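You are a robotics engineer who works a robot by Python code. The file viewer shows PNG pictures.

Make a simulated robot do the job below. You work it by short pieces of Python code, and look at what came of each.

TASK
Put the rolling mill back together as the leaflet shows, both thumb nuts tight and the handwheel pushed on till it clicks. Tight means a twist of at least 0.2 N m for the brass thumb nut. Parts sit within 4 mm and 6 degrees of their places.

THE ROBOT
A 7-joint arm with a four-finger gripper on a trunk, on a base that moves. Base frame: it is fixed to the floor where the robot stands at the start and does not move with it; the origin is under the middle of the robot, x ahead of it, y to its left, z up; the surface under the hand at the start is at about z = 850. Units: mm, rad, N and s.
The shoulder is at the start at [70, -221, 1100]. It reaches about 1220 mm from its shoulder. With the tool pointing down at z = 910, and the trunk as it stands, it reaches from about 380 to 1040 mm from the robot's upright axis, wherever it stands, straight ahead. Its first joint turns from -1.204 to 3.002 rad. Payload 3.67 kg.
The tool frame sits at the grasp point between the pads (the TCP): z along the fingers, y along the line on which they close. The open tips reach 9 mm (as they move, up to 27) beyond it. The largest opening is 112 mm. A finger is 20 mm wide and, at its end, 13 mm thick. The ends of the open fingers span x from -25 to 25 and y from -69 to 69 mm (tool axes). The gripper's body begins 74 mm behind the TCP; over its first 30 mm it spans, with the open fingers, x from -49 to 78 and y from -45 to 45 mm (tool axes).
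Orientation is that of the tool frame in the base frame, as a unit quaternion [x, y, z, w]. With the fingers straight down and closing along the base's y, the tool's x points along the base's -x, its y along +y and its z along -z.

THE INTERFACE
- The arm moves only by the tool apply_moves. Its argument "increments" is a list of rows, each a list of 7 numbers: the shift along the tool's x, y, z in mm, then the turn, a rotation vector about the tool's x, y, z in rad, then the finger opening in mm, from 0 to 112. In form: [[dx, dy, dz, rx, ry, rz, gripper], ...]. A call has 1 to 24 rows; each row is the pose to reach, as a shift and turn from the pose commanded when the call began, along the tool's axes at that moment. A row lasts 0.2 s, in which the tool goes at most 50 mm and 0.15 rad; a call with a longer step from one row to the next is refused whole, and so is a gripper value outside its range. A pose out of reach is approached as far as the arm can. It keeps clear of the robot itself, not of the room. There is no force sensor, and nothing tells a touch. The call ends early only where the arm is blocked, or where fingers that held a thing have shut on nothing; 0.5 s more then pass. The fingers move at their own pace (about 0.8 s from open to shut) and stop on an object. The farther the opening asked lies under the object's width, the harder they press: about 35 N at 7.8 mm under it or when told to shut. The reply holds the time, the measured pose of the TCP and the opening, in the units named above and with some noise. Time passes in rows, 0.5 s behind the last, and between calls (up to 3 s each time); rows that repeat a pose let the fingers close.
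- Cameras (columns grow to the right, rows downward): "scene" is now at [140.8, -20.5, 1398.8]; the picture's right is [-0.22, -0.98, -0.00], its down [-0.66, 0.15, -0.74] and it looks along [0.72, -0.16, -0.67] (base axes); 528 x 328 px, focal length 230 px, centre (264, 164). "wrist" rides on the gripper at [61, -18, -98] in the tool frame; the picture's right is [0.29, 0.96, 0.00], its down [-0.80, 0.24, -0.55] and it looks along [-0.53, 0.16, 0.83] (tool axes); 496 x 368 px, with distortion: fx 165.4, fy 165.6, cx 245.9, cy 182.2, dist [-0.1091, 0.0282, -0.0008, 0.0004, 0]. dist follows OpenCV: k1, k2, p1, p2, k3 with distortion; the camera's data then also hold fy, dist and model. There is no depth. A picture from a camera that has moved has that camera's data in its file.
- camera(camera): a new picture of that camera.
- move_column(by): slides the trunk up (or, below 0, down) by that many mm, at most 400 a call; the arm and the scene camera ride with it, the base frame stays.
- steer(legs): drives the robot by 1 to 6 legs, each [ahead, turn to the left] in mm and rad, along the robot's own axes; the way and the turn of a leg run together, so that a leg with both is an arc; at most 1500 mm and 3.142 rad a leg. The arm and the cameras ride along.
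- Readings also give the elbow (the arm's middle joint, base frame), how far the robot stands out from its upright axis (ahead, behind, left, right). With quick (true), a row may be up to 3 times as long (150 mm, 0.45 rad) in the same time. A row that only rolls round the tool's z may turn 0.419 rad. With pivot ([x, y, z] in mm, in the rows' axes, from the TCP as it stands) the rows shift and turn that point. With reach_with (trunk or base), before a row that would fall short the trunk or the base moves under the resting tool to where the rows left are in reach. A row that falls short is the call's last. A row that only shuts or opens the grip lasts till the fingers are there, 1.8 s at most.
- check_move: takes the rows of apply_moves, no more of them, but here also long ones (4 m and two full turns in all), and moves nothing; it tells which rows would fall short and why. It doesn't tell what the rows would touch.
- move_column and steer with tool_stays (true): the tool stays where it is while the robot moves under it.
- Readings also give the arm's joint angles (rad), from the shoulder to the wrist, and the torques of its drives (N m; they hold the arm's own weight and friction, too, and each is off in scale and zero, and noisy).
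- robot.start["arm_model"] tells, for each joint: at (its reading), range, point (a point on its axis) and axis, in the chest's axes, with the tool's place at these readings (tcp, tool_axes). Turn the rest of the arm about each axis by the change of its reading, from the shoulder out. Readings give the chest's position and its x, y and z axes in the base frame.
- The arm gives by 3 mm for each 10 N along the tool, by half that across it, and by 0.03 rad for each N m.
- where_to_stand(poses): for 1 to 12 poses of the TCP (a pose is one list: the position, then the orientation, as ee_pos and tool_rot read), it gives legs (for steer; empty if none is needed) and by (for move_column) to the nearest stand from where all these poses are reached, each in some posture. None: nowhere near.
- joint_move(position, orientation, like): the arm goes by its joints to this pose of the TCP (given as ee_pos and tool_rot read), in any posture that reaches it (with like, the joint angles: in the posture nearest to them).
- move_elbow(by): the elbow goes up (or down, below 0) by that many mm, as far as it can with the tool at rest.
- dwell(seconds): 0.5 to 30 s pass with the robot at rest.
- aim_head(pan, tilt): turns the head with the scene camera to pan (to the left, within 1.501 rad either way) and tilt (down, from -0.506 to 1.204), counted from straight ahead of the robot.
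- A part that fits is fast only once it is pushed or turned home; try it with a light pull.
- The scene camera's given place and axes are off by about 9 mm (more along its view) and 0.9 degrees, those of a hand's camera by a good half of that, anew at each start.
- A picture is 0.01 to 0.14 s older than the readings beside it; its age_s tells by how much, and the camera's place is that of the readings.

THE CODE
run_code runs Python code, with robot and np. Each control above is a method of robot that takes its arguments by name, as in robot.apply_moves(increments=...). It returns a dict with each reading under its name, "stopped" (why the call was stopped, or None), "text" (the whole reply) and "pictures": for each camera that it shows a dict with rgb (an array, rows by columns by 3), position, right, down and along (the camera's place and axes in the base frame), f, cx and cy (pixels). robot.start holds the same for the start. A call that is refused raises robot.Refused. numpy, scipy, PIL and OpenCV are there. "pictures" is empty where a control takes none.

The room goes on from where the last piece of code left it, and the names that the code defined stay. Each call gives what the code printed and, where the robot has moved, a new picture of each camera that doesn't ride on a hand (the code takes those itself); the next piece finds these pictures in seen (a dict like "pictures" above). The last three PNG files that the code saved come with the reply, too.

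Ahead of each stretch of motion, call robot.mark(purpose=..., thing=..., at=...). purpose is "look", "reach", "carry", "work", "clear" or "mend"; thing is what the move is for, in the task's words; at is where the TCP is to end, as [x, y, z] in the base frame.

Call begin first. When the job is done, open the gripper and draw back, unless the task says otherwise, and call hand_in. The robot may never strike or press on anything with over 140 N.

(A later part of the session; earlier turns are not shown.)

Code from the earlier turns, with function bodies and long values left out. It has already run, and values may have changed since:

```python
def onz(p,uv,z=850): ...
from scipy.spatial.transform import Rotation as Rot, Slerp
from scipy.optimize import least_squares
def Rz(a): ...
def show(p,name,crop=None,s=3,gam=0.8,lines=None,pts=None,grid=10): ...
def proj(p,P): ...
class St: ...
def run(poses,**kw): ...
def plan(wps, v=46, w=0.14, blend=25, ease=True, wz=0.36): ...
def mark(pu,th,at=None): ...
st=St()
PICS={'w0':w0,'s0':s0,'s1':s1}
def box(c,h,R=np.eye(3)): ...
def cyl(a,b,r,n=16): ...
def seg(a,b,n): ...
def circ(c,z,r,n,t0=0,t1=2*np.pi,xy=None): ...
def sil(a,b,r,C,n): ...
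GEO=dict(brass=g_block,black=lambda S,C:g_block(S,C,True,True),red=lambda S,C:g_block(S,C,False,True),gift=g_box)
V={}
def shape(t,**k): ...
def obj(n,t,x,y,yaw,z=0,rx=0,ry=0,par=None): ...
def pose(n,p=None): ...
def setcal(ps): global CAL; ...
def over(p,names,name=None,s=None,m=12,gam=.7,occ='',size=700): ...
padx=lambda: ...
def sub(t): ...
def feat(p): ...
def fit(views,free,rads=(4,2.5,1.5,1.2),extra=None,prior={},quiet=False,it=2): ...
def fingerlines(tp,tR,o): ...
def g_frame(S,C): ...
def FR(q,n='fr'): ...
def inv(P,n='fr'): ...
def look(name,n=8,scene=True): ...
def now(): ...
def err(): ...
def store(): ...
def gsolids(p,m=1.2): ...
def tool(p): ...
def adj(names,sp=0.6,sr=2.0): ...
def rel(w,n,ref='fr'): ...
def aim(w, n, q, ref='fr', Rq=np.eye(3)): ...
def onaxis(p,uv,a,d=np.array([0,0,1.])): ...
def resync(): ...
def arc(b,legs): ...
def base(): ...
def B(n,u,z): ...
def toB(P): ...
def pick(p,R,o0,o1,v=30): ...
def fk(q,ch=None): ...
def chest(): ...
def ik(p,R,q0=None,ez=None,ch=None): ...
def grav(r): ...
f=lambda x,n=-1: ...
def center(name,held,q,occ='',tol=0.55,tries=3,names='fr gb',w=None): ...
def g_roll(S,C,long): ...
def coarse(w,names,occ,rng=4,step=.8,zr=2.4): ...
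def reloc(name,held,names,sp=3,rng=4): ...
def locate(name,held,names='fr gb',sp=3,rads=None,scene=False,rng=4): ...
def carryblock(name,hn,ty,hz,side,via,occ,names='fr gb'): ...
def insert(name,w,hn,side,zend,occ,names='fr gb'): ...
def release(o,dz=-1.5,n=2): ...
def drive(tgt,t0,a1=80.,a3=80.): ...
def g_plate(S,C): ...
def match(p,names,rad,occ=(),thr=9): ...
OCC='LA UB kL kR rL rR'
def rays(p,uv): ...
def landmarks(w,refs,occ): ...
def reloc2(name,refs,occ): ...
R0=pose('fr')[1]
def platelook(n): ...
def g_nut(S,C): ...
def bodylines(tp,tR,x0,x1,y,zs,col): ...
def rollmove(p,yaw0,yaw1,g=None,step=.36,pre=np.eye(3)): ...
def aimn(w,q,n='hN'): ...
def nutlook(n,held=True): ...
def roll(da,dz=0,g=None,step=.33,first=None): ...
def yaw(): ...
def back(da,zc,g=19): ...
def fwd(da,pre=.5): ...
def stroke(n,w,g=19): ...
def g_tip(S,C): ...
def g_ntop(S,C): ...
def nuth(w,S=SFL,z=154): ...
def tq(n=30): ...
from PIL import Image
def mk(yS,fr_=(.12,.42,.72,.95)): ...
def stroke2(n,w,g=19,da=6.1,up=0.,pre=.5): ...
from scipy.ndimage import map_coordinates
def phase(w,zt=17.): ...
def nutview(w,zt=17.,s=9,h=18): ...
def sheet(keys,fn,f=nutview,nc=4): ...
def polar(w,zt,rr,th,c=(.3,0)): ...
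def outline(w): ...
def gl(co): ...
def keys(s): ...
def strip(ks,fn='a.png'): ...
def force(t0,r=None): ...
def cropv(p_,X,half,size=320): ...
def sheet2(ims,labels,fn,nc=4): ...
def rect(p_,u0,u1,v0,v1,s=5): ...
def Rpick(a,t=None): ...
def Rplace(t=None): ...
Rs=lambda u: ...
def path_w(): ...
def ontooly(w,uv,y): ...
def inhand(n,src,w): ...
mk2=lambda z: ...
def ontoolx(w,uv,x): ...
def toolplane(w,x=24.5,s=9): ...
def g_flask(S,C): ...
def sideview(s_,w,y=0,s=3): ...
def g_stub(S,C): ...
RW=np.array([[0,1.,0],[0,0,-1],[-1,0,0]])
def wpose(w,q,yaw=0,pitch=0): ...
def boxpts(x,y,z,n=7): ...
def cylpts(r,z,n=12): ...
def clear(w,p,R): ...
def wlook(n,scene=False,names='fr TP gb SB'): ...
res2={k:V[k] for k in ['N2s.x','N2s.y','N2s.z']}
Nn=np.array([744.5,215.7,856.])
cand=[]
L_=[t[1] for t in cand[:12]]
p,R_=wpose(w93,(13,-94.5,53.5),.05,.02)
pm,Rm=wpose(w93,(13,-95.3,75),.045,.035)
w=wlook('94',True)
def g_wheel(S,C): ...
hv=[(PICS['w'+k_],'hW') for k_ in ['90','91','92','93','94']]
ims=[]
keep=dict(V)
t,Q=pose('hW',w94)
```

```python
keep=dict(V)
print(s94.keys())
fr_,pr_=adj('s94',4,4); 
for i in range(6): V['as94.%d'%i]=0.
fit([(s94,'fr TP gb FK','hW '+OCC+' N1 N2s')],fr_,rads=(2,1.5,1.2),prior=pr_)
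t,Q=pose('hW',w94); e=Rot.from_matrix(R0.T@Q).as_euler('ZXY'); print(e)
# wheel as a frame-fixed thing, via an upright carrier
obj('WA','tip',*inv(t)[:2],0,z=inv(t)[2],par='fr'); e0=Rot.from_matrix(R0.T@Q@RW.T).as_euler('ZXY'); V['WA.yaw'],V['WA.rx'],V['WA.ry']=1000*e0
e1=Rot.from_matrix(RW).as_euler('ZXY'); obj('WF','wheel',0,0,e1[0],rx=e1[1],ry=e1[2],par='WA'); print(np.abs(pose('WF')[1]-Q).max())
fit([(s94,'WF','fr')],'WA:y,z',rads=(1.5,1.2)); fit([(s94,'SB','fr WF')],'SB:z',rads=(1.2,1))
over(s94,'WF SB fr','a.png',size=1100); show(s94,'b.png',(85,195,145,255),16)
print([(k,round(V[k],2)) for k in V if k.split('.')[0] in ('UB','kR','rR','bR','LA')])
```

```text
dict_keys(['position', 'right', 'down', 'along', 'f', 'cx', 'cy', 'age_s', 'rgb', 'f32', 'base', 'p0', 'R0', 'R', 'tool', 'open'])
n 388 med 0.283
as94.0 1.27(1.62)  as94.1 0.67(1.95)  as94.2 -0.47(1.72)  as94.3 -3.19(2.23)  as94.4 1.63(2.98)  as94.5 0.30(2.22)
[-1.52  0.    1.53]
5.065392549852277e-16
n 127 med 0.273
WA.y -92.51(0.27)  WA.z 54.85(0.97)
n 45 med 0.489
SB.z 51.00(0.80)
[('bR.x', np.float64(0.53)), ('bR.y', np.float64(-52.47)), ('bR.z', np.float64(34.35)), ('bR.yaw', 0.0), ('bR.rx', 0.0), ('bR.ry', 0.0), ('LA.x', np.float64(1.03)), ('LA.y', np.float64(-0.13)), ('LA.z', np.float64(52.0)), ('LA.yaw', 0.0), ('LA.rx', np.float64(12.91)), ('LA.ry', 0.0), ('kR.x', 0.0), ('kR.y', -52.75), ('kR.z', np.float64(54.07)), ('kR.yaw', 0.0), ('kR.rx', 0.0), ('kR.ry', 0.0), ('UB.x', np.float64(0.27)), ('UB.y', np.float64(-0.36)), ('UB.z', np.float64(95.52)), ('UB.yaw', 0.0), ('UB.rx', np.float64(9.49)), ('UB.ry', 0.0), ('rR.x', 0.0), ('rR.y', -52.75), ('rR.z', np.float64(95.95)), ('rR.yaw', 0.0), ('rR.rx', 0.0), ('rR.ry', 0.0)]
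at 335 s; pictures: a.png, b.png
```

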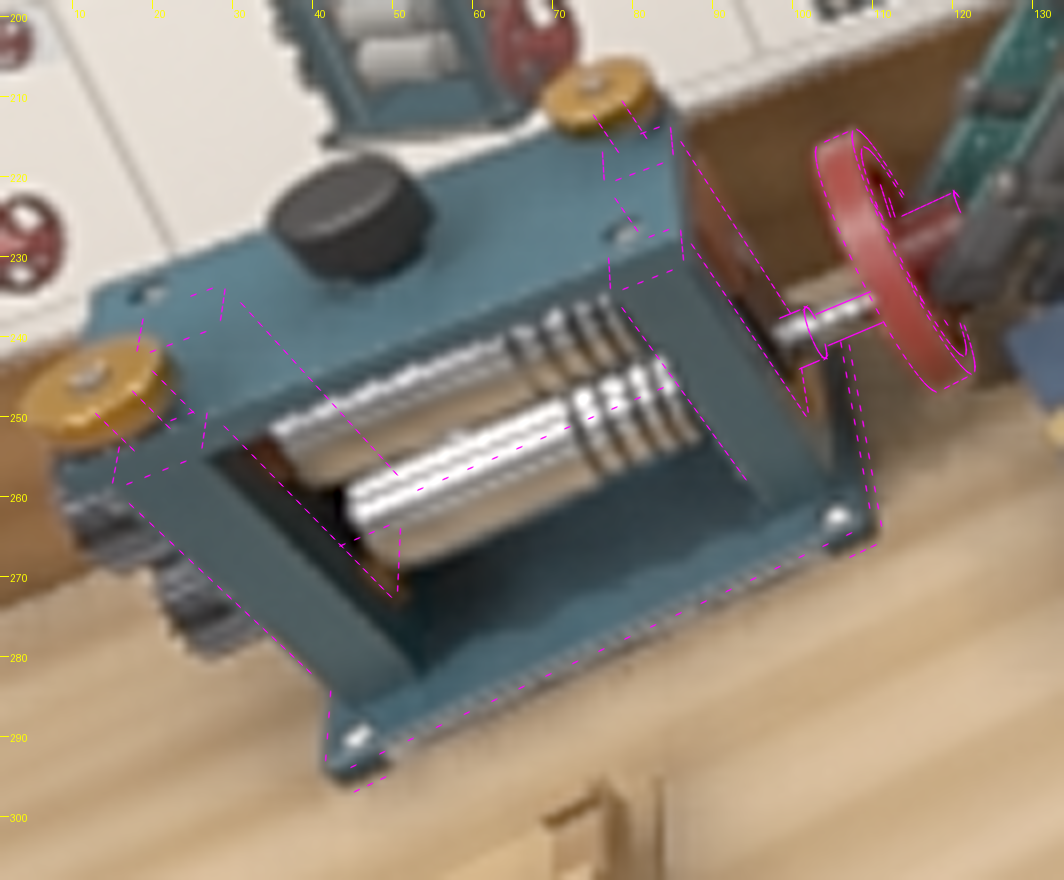

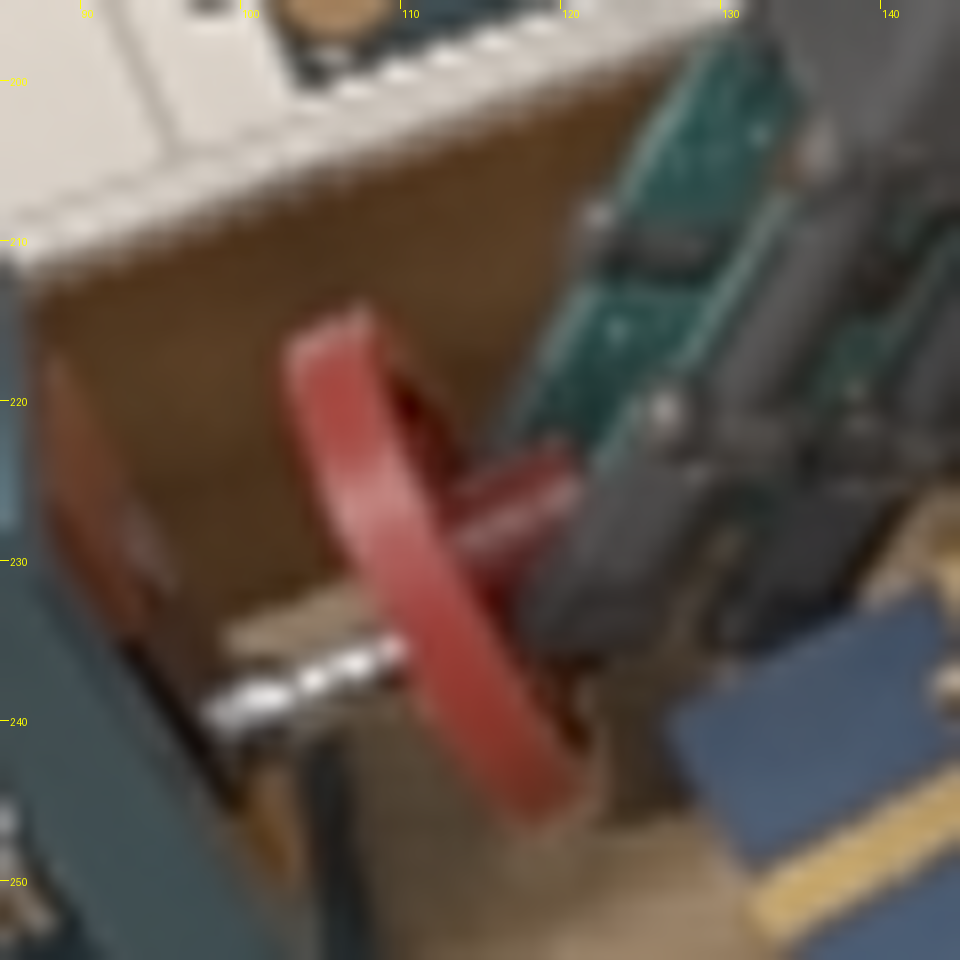

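```python
V['SB.z']=51.0; V['SB.y']=-91.7; V['SB.x']=.6
def wlook(n,scene=False,names='fr TP gb',refit=True):
    w=look(n,scene=scene); keep={k:V[k] for k in V if k.startswith('hW.')}
    fit([(w,'hW')],'hW hW:z,rx,ry',rads=(2,1.5,1.2),prior={'hW.x':.5,'hW.y':.5,'hW.z':.5,'hW.rx':5,'hW.yaw':5,'hW.ry':20})
    if not refit: V.update(keep)
    reloc(n,'hW '+OCC+' N1 N2s',names); t,Q=pose('hW',w)
    print('WHEEL',inv(t),'tilt',1000*Rot.from_matrix(R0.T@Q@RW.T).as_rotvec(),'dev',inv(tool(w)[0])-inv(st.p),'rotdev',1000*R0.T@Rot.from_matrix(tool(w)[1]@st.R.T).as_rotvec()); return w
w=wlook('94',refit=False)
p,R_=wpose(w94,(.8,-93.0,50.9),.06,.005); print(clear(w94,p,R_),inv(p)-inv(st.p))
run(plan([(p,R_,12,5)]))
w=wlook('95',True,refit=False); over(w,'hW fr SB gb','a.png',size=1100,occ=OCC); show(w,'b.png',(185,90,305,190),9); tfree=np.array(st.r['joint torques'])
```

```text
look 94 tool [ 845.49 -142.63  906.43] err [-1.16  1.64 -0.61] rerr [-3.98 -1.87  2.33]
n 175 med 0.3
hW.x -32.35(0.09)  hW.y -0.00(0.07)  hW.yaw 9.80(2.38)  hW.z -34.29(0.17)  hW.rx 5.60(3.07)  hW.ry 813.74(2.80)
n 81 med 0.069
aw94.0 1.06(0.10)  aw94.1 0.51(0.10)  aw94.2 -0.00(0.23)  aw94.3 -1.26(1.31)  aw94.4 -0.19(1.46)  aw94.5 -2.00(0.87)
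rel [ 13.45 -91.91  51.8 ] [ 1147.07  1202.18 -1184.49]
WHEEL [ 13.45 -91.91  51.8 ] tilt [-36.65  -5.39  51.43] dev [-0.66  2.04 -0.61] rotdev [-4.52 -3.36  0.34]
{'fing-box': -0.6, 'knuck-box': 3.2, 'body-flask': 12.2, 'prot-flask': 7.0, 'fl-flask': 8.9} [-12.22  -1.2   -2.39]
t 336.3 pos [ 832.5 -140.   903.5] err [-2.05  2.21 -1.15] rerr(mrad) [-3.01  4.31 -2.99] open 25.9 stopped None
   q [ 1.9   0.53  1.07  1.85 -0.67 -0.65  2.12] tau [55.3  -3.21 20.37  2.36  0.7   1.04  0.11]
look 95 tool [ 833.4  -140.72  903.82] err [-1.14  1.49 -0.83] rerr [-4.12  3.2  -2.06]
n 173 med 0.294
hW.x -32.26(0.08)  hW.y 0.04(0.06)  hW.yaw 7.36(2.61)  hW.z -34.53(0.16)  hW.rx 1.54(3.22)  hW.ry 813.14(2.72)
n 80 med 0.259
aw95.0 0.85(0.13)  aw95.1 0.54(0.12)  aw95.2 -2.98(0.30)  aw95.3 5.11(1.50)  aw95.4 0.37(1.61)  aw95.5 -0.55(1.11)
rel [  0.76 -93.14  47.93] [ 1163.56  1240.49 -1172.1 ]
WHEEL [  0.76 -93.14  47.93] tilt [-0.27  6.83 57.14] dev [-0.82  1.88 -3.81] rotdev [ 0.02  3.71 -2.6 ]
at 336 s; pictures: scene, a.png, b.png
```

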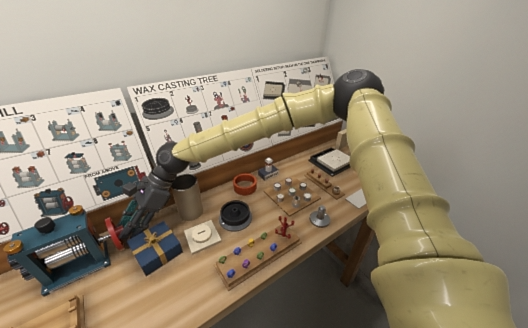

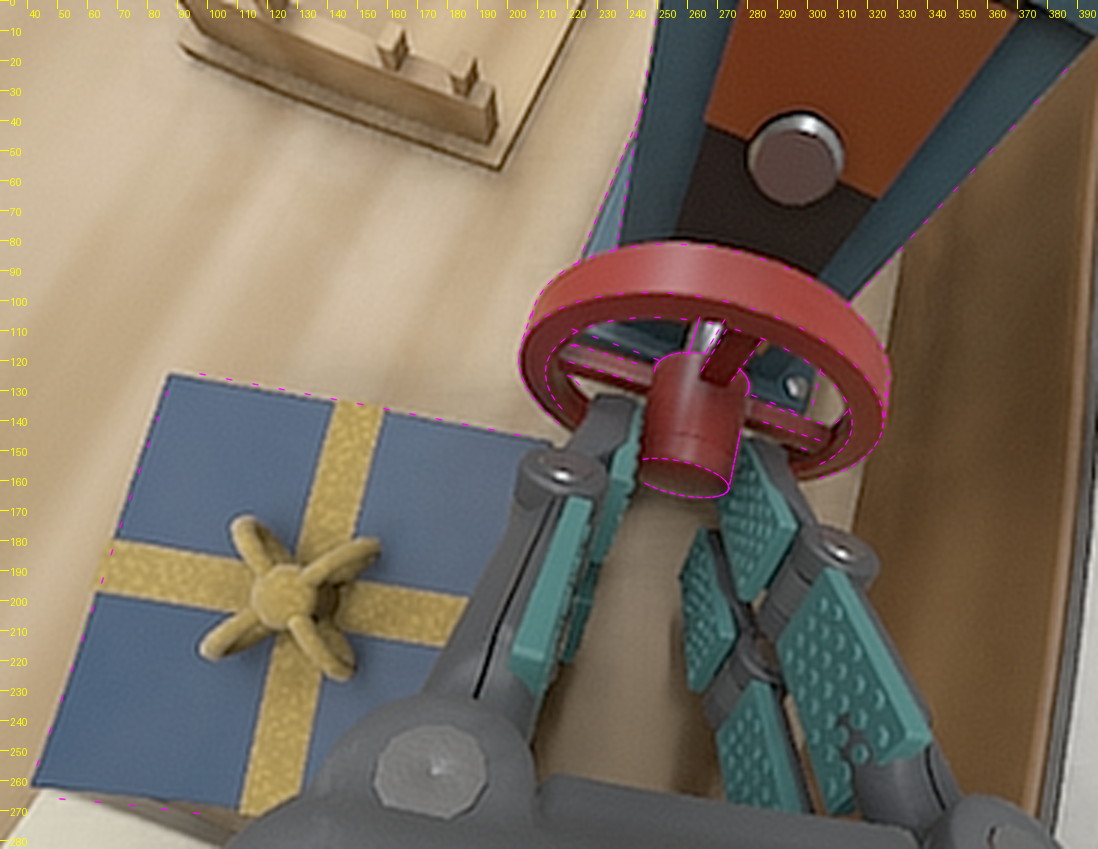

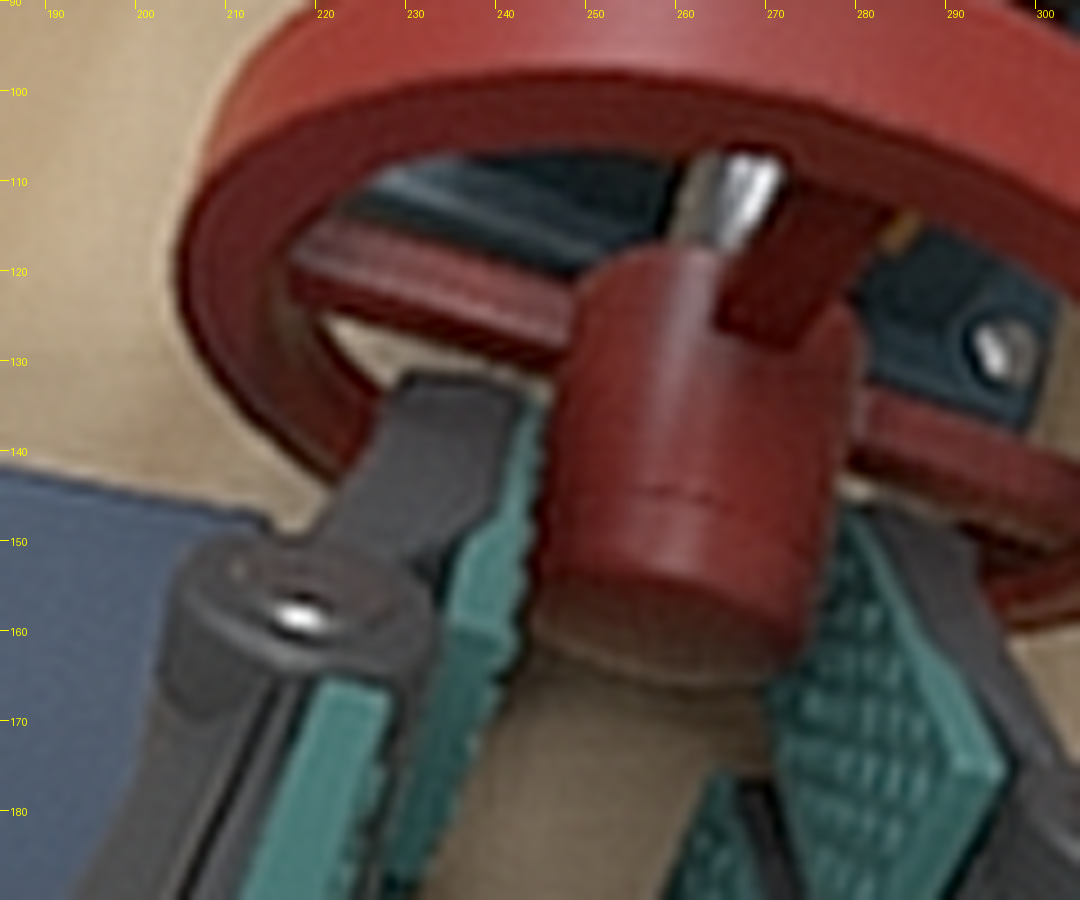

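```python
def g_side(S,C):
    Yx=(0,1.,0); y=-61.5
    return np.concatenate([seg((S['xl'],y,99),(S['xl'],y,122),10),seg((S['xr'],y,99),(S['xr'],y,122),10),seg((S['kl'],y,66),(S['kl'],y,92),10),seg((S['kr'],y,66),(S['kr'],y,92),10),
      seg((-14,y,S['zl']),(-10.5,y,S['zl']),5),seg((10.5,y,S['zr']),(14,y,S['zr']),5),circ((S['jx'],S['jy'],S['jz']),Yx,S['jr'],36),circ((S['bx'],S['by'],12),(0,0,1.),S['br'],14)]),[]
GEO['side']=g_side; shape('side',xl=-15.6,xr=15.6,kl=-15.6,kr=15.6,zl=95,zr=95,jx=0,jy=-64,jz=94.5,jr=8.5,bx=40,by=-61,br=4); obj('SD','side',0,0,0,par='fr')
b_=inv(onz(w94,(285.3,125),862)); V['side.bx'],V['side.by']=b_[:2]
fit([(w94,'SD','hW')],'side:xl,xr,kl,kr,zl,zr,jx,jz,jr,bx,by,br',rads=(3,2,1.5,1.2))
obj('gb2','gift',V['gb.x'],V['gb.y'],V['gb.yaw']/1000)
fit([(w94,'gb2','hW')],'gb2',rads=(4,2.5,1.5))
w=wlook('95',names='fr SD',refit=False)
fit([(w,'gb2','hW')],'gb2',rads=(6,4,2.5,1.5)); print(inv(pose('gb2')[0])-inv(pose('gb')[0]))
over(w,'hW fr SB SD gb2','a.png',size=1100,occ='')
```

```text
n 50 med 0.227
side.xl -15.60(10.00)  side.xr 15.60(10.00)  side.kl -15.60(10.00)  side.kr 15.60(10.00)  side.zl 95.00(10.00)  side.zr 95.00(10.00)  side.jx 0.17(0.08)  side.jz 92.89(0.08)  side.jr 9.82(0.06)  side.bx 41.33(0.20)  side.by -58.58(0.20)  side.br 3.87(0.14)
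n 34 med 0.118
gb2.x 755.00(0.07)  gb2.y -155.14(0.08)  gb2.yaw -133.70(1.90)
look 95 tool [ 833.4  -140.72  903.82] err [-1.14  1.49 -0.83] rerr [-4.12  3.2  -2.06]
n 174 med 0.308
hW.x -32.24(0.08)  hW.y 0.04(0.06)  hW.yaw 7.31(2.58)  hW.z -34.56(0.16)  hW.rx 2.21(3.21)  hW.ry 812.57(2.69)
n 66 med 0.128
aw95.0 0.61(0.20)  aw95.1 -0.10(0.17)  aw95.2 0.51(0.35)  aw95.3 -1.51(1.96)  aw95.4 -0.70(1.43)  aw95.5 -1.88(2.00)
rel [  0.76 -93.84  51.13] [ 1161.29  1233.42 -1174.15]
WHEEL [  0.76 -93.84  51.13] tilt [-6.46  4.24 55.79] dev [-0.88  1.2  -0.32] rotdev [-6.09  0.93 -3.95]
n 33 med 0.101
gb2.x 751.32(0.08)  gb2.y -154.68(0.08)  gb2.yaw -122.48(2.03)
[-3.64 -0.53  0.  ]
at 336 s; pictures: a.png
```

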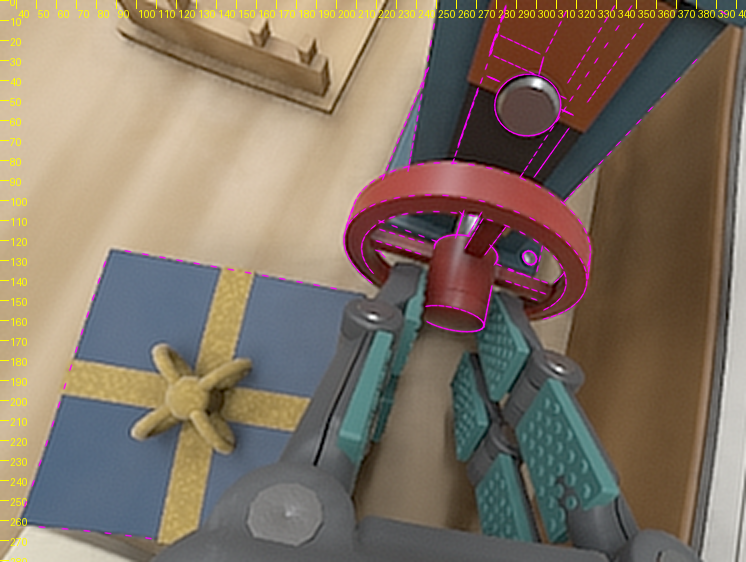

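```python
mark('work','handwheel',FR([.6,-119,53]))
p,R_=wpose(w95,(.6,-87.8,51.1),.04,.0)
run(plan([(p,R_,12,2.5)]))
w=wlook('96',names='fr SD',refit=False); print('force',R0.T@force(tfree)); over(w,'hW SB','a.png',size=900,occ='')
```

```text
t 337.6 pos [ 833.5 -135.2  904.1] err [-1.73  1.   -0.22] rerr(mrad) [ 0.05 -0.93  7.17] open 25.9 stopped None
   q [ 1.91  0.53  1.07  1.86 -0.68 -0.62  2.13] tau [56.2  -3.86 19.79  1.01  0.46  1.06  0.43]
look 96 tool [ 835.69 -134.65  904.1 ] err [ 0.46  1.55 -0.22] rerr [-2.8  -2.89  6.  ]
n 175 med 0.324
hW.x -32.28(0.08)  hW.y 0.09(0.06)  hW.yaw 6.23(2.68)  hW.z -34.34(0.16)  hW.rx 1.39(3.45)  hW.ry 813.48(2.70)
n 68 med 0.186
aw96.0 -0.90(0.18)  aw96.1 -0.52(0.17)  aw96.2 1.11(0.15)  aw96.3 -3.11(1.93)  aw96.4 -0.02(1.44)  aw96.5 -1.89(1.93)
rel [  0.41 -88.14  52.35] [ 1176.99  1228.32 -1169.29]
WHEEL [  0.41 -88.14  52.35] tilt [ 1.  -5.4 48.1] dev [-0.71  0.88  0.9 ] rotdev [-4.94 -4.35  4.12]
force [ 1.16 -0.77 -0.61]
at 338 s; pictures: scene, a.png
```

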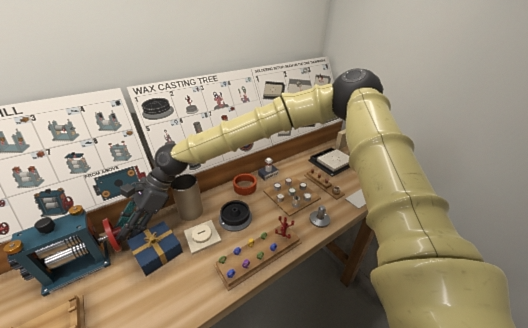

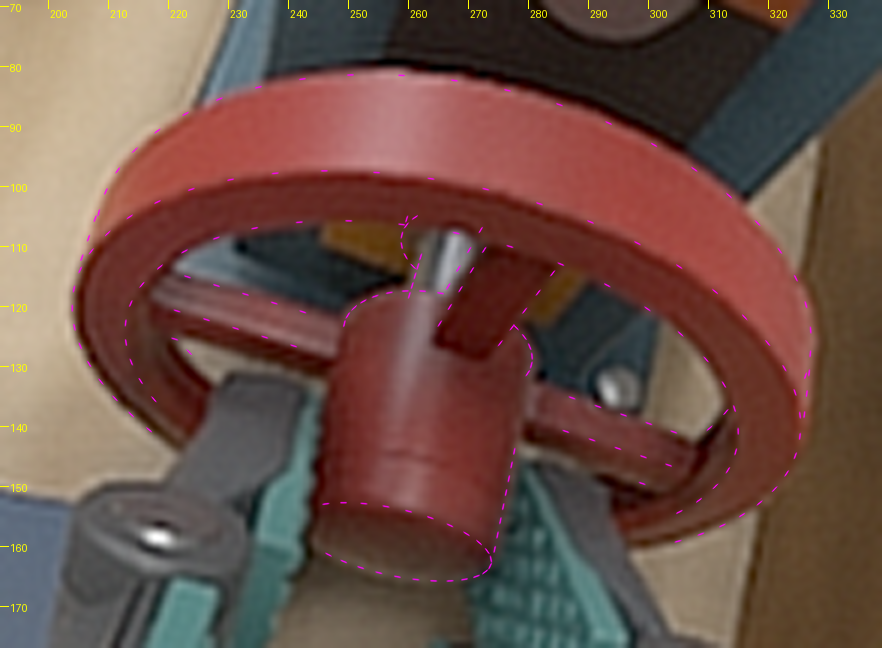

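```python
pa,Ra=wpose(w96,(.5,-83,52.0),.015,0); p,R_=wpose(w96,(.5,-72,52.0),.0,0)
run(plan([(pa,Ra,12,3),(p,R_,12,3.5)],blend=1))
w=wlook('97',names='fr SD',refit=True); print('force',R0.T@force(tfree)); over(w,'hW SB fr','a.png',size=1000,occ='')
```

```text
t 338.8 pos [ 836.7 -120.2  904.3] err [-0.68 -0.09  0.29] rerr(mrad) [-0.78 -2.94  1.35] open 25.9 stopped None
   q [ 1.93  0.5   1.05  1.88 -0.69 -0.56  2.2 ] tau [54.13 -2.17 17.87  1.47  0.32  1.11  0.42]
look 97 tool [ 835.29 -120.4   903.84] err [-2.08 -0.29 -0.17] rerr [-0.58 -3.3   3.06]
n 180 med 0.328
hW.x -32.30(0.09)  hW.y 0.02(0.06)  hW.yaw 8.89(2.84)  hW.z -34.30(0.16)  hW.rx 2.05(3.43)  hW.ry 816.80(2.82)
n 51 med 0.107
aw97.0 1.31(0.17)  aw97.1 0.09(0.18)  aw97.2 1.31(0.15)  aw97.3 -1.28(2.21)  aw97.4 -1.30(1.58)  aw97.5 -1.72(1.88)
rel [  0.73 -73.4   52.94] [ 1220.63  1218.3  -1204.02]
WHEEL [  0.73 -73.4   52.94] tilt [13.63 -0.08 -1.84] dev [-0.69 -0.4   1.15] rotdev [-0.59 -4.92  1.33]
force [ 2.13 -0.98 -3.05]
at 339 s; pictures: scene, a.png
```

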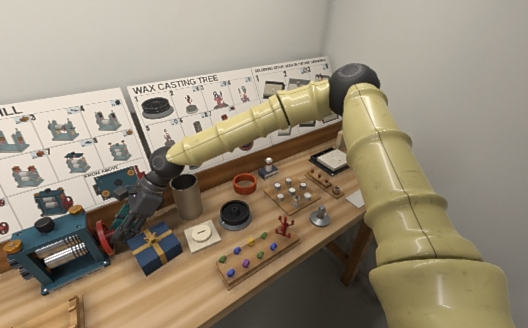

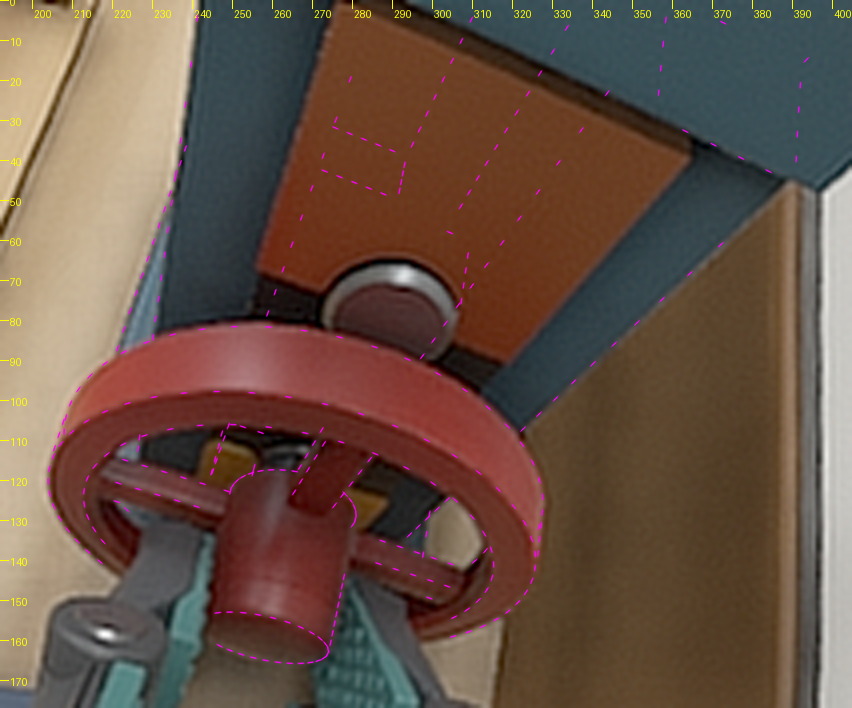

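```python
pH=st.p.copy(); dP=R0@np.array([0,6.,-1.2])
run([(pH+dP*k,st.R,12) for k in (.33,.67,1)])
w=wlook('98',names='fr SD',refit=True); print('force',R0.T@force(tfree)); over(w,'hW SB fr','a.png',size=1000,occ=OCC)
```

```text
t 339.8 pos [ 836.6 -116.3  903.8] err [-2.36 -1.98  0.99] rerr(mrad) [-0.55 -1.4   5.  ] open 25.9 stopped None
   q [ 1.93  0.49  1.05  1.88 -0.68 -0.56  2.2 ] tau [53.59 -8.13 20.96  1.69  0.49  2.07  0.37]
look 98 tool [ 837.08 -117.73  904.77] err [-1.88 -3.42  1.97] rerr [-0.23 -4.41  5.1 ]
n 172 med 0.309
hW.x -32.36(0.09)  hW.y 0.02(0.06)  hW.yaw 7.67(2.78)  hW.z -34.10(0.16)  hW.rx 0.53(3.42)  hW.ry 818.90(2.79)
n 48 med 0.075
aw98.0 0.65(0.18)  aw98.1 0.71(0.16)  aw98.2 0.87(0.14)  aw98.3 -0.37(2.04)  aw98.4 -0.76(1.63)  aw98.5 -1.64(1.90)
rel [  0.86 -70.03  53.68] [ 1220.64  1223.21 -1201.96]
WHEEL [  0.86 -70.03  53.68] tilt [17.08  1.66  0.46] dev [-0.47 -2.94  2.83] rotdev [ 0.77 -5.14  3.46]
force [ 4.28  8.24 -5.01]
at 340 s; pictures: scene, a.png
```

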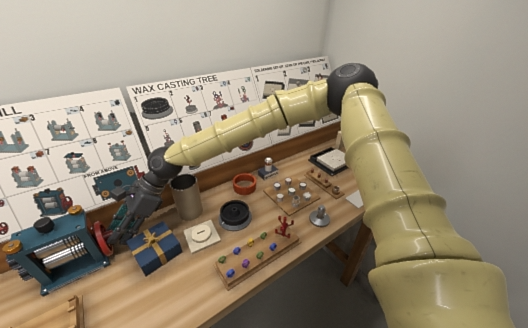

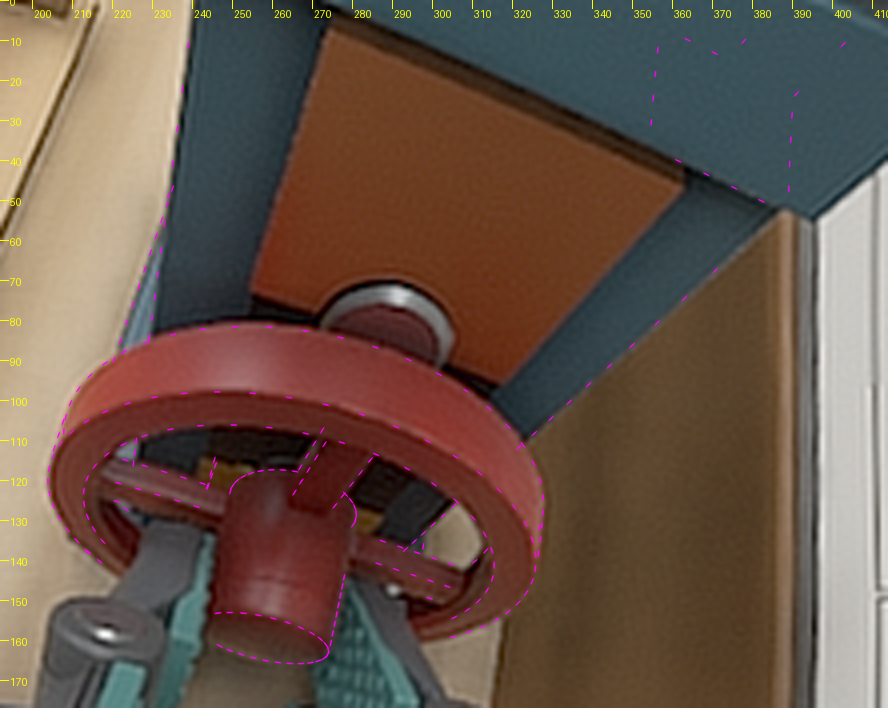

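```python
pH=st.p.copy(); dP=R0@np.array([0,5.5,-1.0])
run([(pH+dP*k,st.R,12) for k in (.5,1)])
w=wlook('99',names='fr SD',refit=True); print('force',R0.T@force(tfree)); over(w,'hW SB fr','a.png',size=1000,occ=OCC)
```

```text
t 340.6 pos [ 838.  -115.1  903. ] err [-2.4  -6.09  1.19] rerr(mrad) [ 3.76 -2.78  3.19] open 25.9 stopped None
   q [ 1.93  0.49  1.05  1.88 -0.68 -0.55  2.2 ] tau [ 52.82 -11.35  23.2    3.45   0.94   2.61   0.59]
look 99 tool [ 837.72 -115.48  903.06] err [-2.69 -6.47  1.25] rerr [ 1.35 -2.56  2.79]
n 174 med 0.35
hW.x -31.33(0.09)  hW.y 0.07(0.06)  hW.yaw 7.48(2.83)  hW.z -32.73(0.15)  hW.rx -0.88(3.38)  hW.ry 818.66(2.84)
n 49 med 0.196
aw99.0 0.46(0.16)  aw99.1 0.62(0.16)  aw99.2 2.27(0.13)  aw99.3 -0.63(2.01)  aw99.4 -0.96(1.45)  aw99.5 -0.62(1.79)
rel [  0.82 -69.51  53.67] [ 1219.98  1225.72 -1204.28]
WHEEL [  0.82 -69.51  53.67] tilt [17.7   4.74 -0.01] dev [-0.61 -6.23  3.53] rotdev [ 1.62 -3.21  2.18]
force [ 3.92 14.77 -5.21]
at 341 s; pictures: scene, a.png
```

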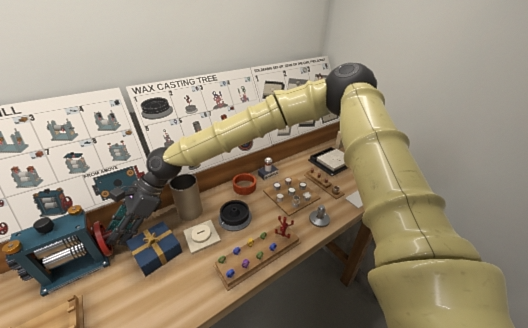

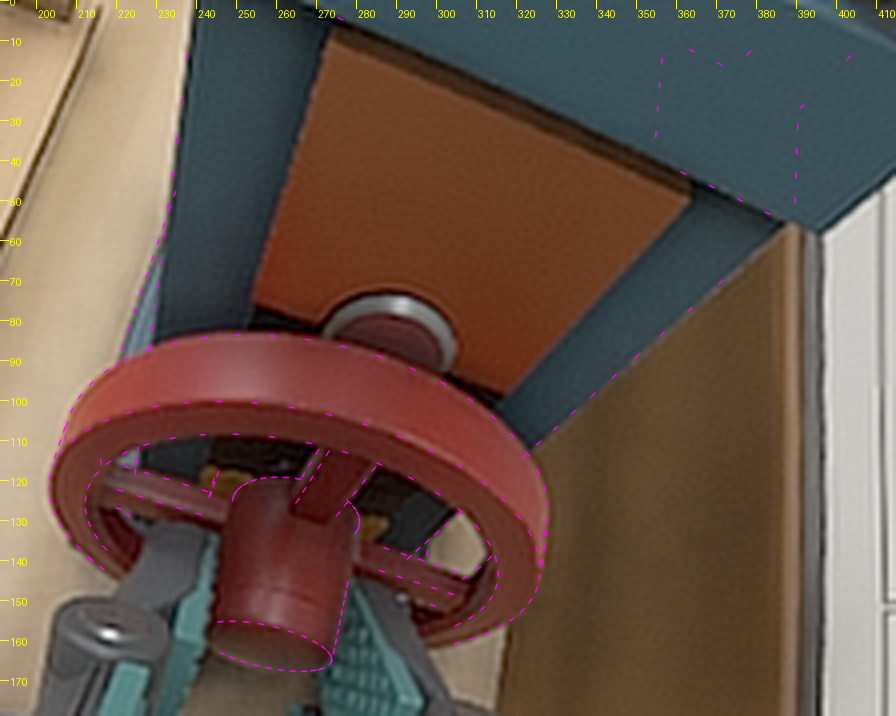

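```python
look('99'); r99=st.r
def fl(p_): return np.asarray(p_['f32'],'float32').mean(2)
def shift(a,b,box_):
    x0,y0,x1,y1=box_; X,Y=np.meshgrid(np.arange(x0,x1,.5),np.arange(y0,y1,.5)); A=map_coordinates(fl(a),[Y,X],order=3); Bf=fl(b)
    s=least_squares(lambda z:(map_coordinates(Bf,[Y+z[1],X+z[0]],order=3)*z[2]-A).ravel(),[0,0,1.]); return s.x[:2]
ey=(proj(s99,FR([0,-29,60])[None])-proj(s99,FR([0,-30,60])[None]))[0]; print('px per mm',ey)
for nm_,bx_ in dict(lowgroove=(73,245,85,255),upgroove=(66,237,77,245),lowgear=(21,269,31,280),upgear=(10,261,17,268),bolt=(41,285,52,295),bolt2=(101,258,111,268),knob=(33,217,57,233),nut1=(3,239,22,253)).items():
    s_=shift(s95,s99,bx_); print(nm_,s_.round(2),round(s_@ey/(ey@ey),2))
show(s95,'a.png',(0,200,140,300),8); show(s99,'b.png',(0,200,140,300),8)
print(fk(np.array(r99['joint angles']))[0],r99['ee_pos'],st.p)
```

```text
look 99 tool [ 837.72 -115.48  903.06] err [-2.69 -6.47  1.25] rerr [ 1.35 -2.56  2.79]
px per mm [-0.48  0.2 ]
lowgroove [ 0.01 -0.01] -0.02
upgroove [-1.23  0.19] 2.31
lowgear [-0.07  0.01] 0.13
upgear [-0.04 -0.  ] 0.07
bolt [-0.77  0.06] 1.41
bolt2 [-0.58  0.03] 1.05
knob [-1.16 -0.  ] 2.06
nut1 [-0.93 -0.15] 1.55
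[ 837.45 -115.79  903.72] [838.0, -115.1, 903.0] [ 840.4  -109.01  901.81]
at 341 s; pictures: a.png, b.png
```

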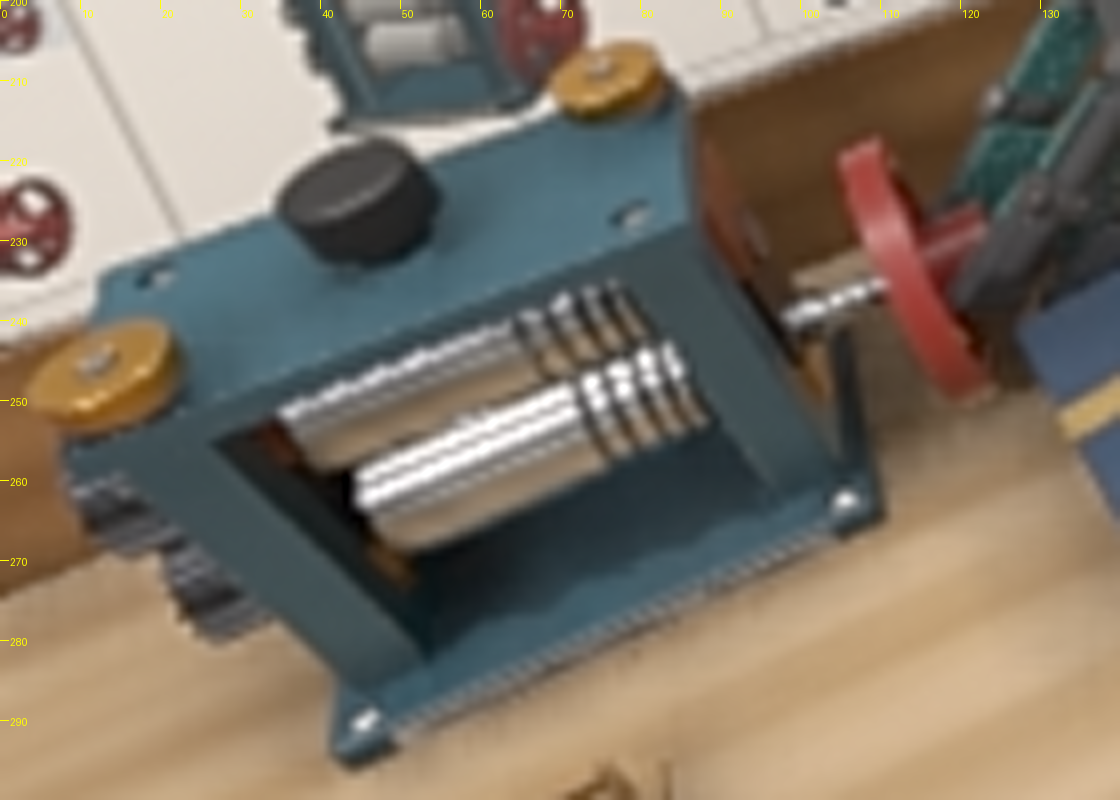

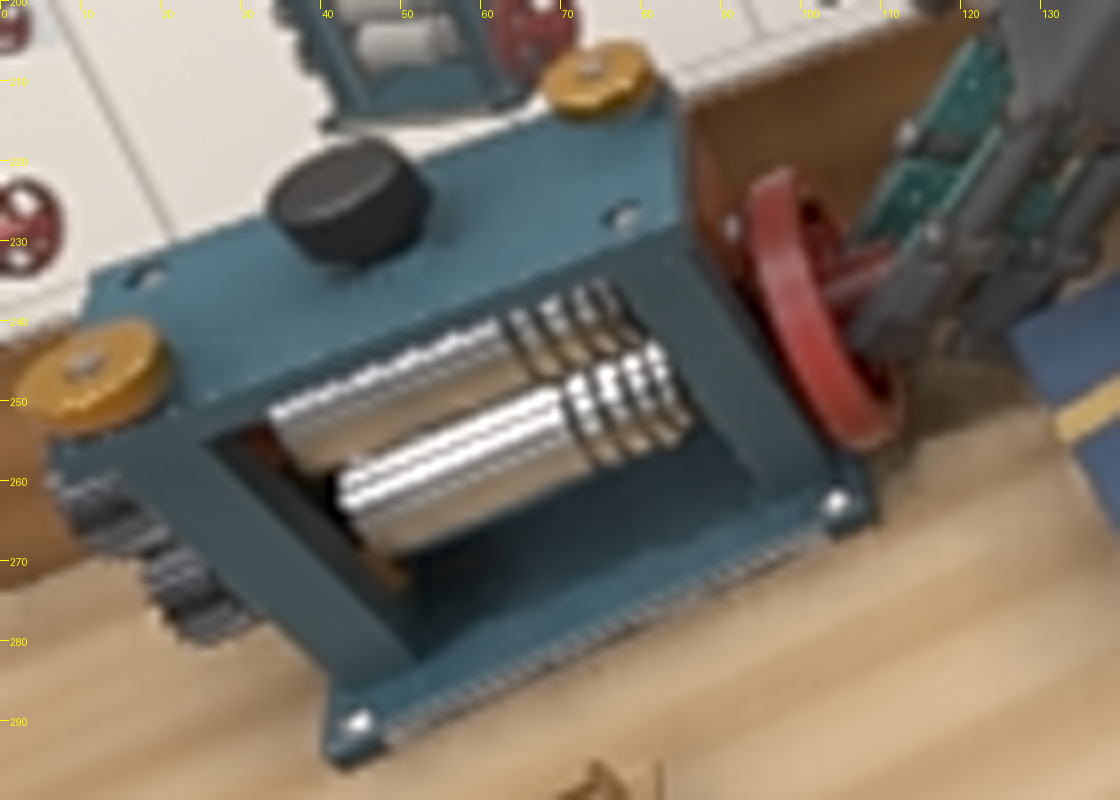

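```python
pH=st.p.copy(); dP=R0@np.array([-.3,7.,-.5])
run([(pH+dP*k,st.R,12) for k in (.5,1)])
w=wlook('100',True,names='fr SD',refit=True); print('force',R0.T@force(tfree)); over(w,'hW SB fr','a.png',size=1000,occ=OCC); print(st.r['chest axes'],st.r['robot x, y, heading']); show(s100,'b.png',(0,200,140,300),8)
```

```text
t 341.4 pos [ 838.1 -114.6  903. ] err [ -3.86 -12.42   1.69] rerr(mrad) [ 0.94 -0.28  5.59] open 25.9 stopped None
   q [ 1.93  0.48  1.05  1.88 -0.68 -0.55  2.2 ] tau [ 52.   -19.77  28.08   4.57   1.79   3.8    0.44]
look 100 tool [ 837.8  -115.02  903.05] err [ -4.16 -12.84   1.74] rerr [ 1.19 -2.28  1.93]
n 175 med 0.346
hW.x -31.11(0.08)  hW.y 0.06(0.06)  hW.yaw 5.98(2.67)  hW.z -32.38(0.15)  hW.rx -2.62(3.23)  hW.ry 816.08(2.70)
n 47 med 0.148
aw100.0 0.45(0.16)  aw100.1 0.65(0.16)  aw100.2 2.28(0.13)  aw100.3 -0.78(2.00)  aw100.4 -0.57(1.45)  aw100.5 -0.63(1.79)
rel [  0.78 -69.43  53.75] [ 1216.94  1225.23 -1208.39]
WHEEL [  0.78 -69.43  53.75] tilt [14.65  7.6  -0.76] dev [ -0.37 -12.74   4.03] rotdev [ 1.14 -2.64  1.3 ]
force [ 4.75 28.2  -5.99]
[[0.9063, -0.4227, -0.0003], [0.4227, 0.9063, 0.0031], [-0.0011, -0.003, 1.0]] [185.1, 51.7, -0.441]
at 341 s; pictures: scene, a.png, b.png
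```

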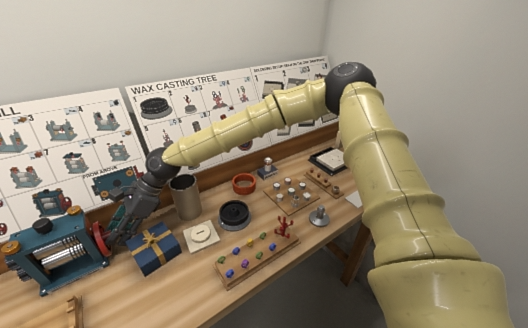

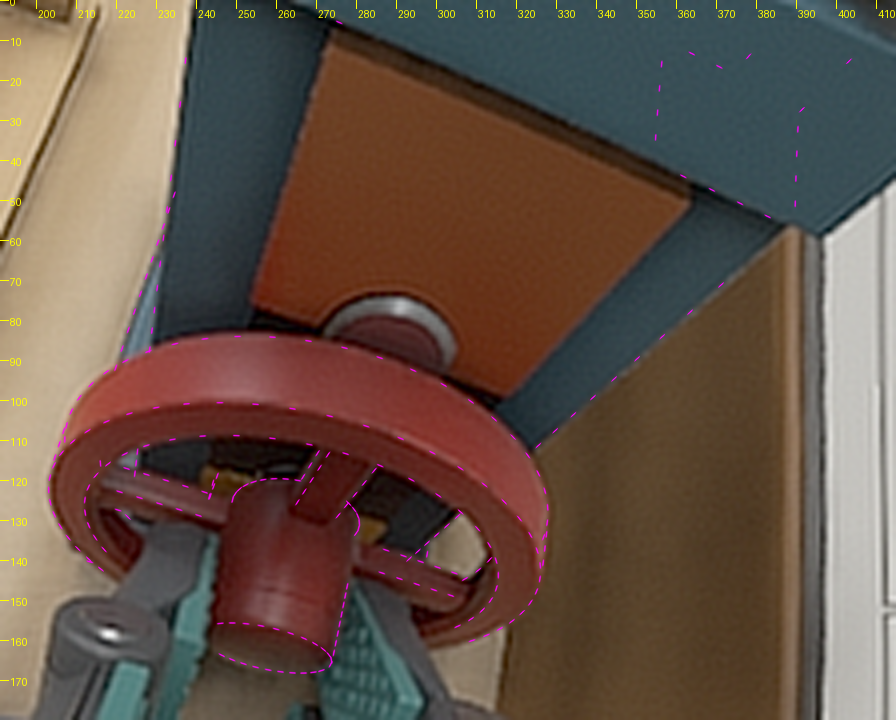

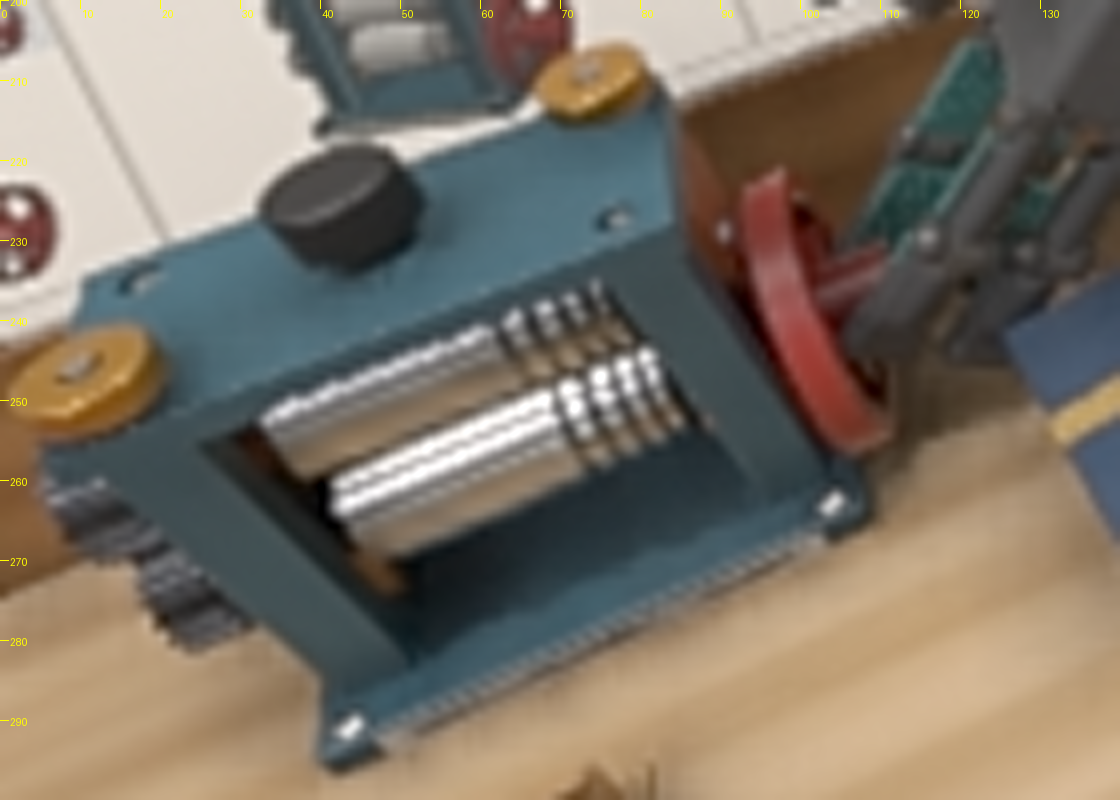

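```python
pH=st.p.copy(); dP=R0@np.array([0.3,-22.,3.8])
run([(pH+dP*k,st.R,12) for k in (.3,.6,.82,1)])
w=wlook('101',True,names='fr SD',refit=True); print('force',R0.T@force(tfree)); over(w,'hW SB fr','a.png',size=1000,occ=OCC); print(st.r['chest axes'],st.r['robot x, y, heading']); show(s101,'b.png',(0,200,140,300),8)
```

```text
t 342.7 pos [ 834.8 -123.4  903.8] err [-1.66  0.08 -1.31] rerr(mrad) [-4.72  1.04  4.22] open 25.9 stopped None
   q [ 1.93  0.5   1.05  1.88 -0.69 -0.56  2.2 ] tau [57.39 -2.69 20.18  0.45  0.36  1.35  0.22]
look 101 tool [ 834.76 -124.48  904.84] err [-1.69 -1.   -0.26] rerr [-2.15 -0.34  2.84]
n 179 med 0.32
hW.x -31.20(0.08)  hW.y 0.10(0.06)  hW.yaw 4.29(2.79)  hW.z -32.48(0.15)  hW.rx -1.43(3.41)  hW.ry 819.36(2.60)
n 58 med 0.14
aw101.0 1.24(0.18)  aw101.1 0.78(0.19)  aw101.2 0.73(0.15)  aw101.3 -1.98(2.16)  aw101.4 -1.27(1.52)  aw101.5 -1.08(1.92)
rel [  1.09 -78.88  53.77] [ 1216.95  1223.61 -1210.5 ]
WHEEL [  1.09 -78.88  53.77] tilt [13.21  7.89 -2.39] dev [-0.38 -0.33  0.47] rotdev [-3.57 -2.64  1.75]
force [ 2.34 -1.45  0.62]
[[0.9068, -0.4216, -0.0004], [0.4216, 0.9068, 0.0007], [0.0001, -0.0008, 1.0]] [185.1, 51.7, -0.439]
at 343 s; pictures: scene, a.png, b.png
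```

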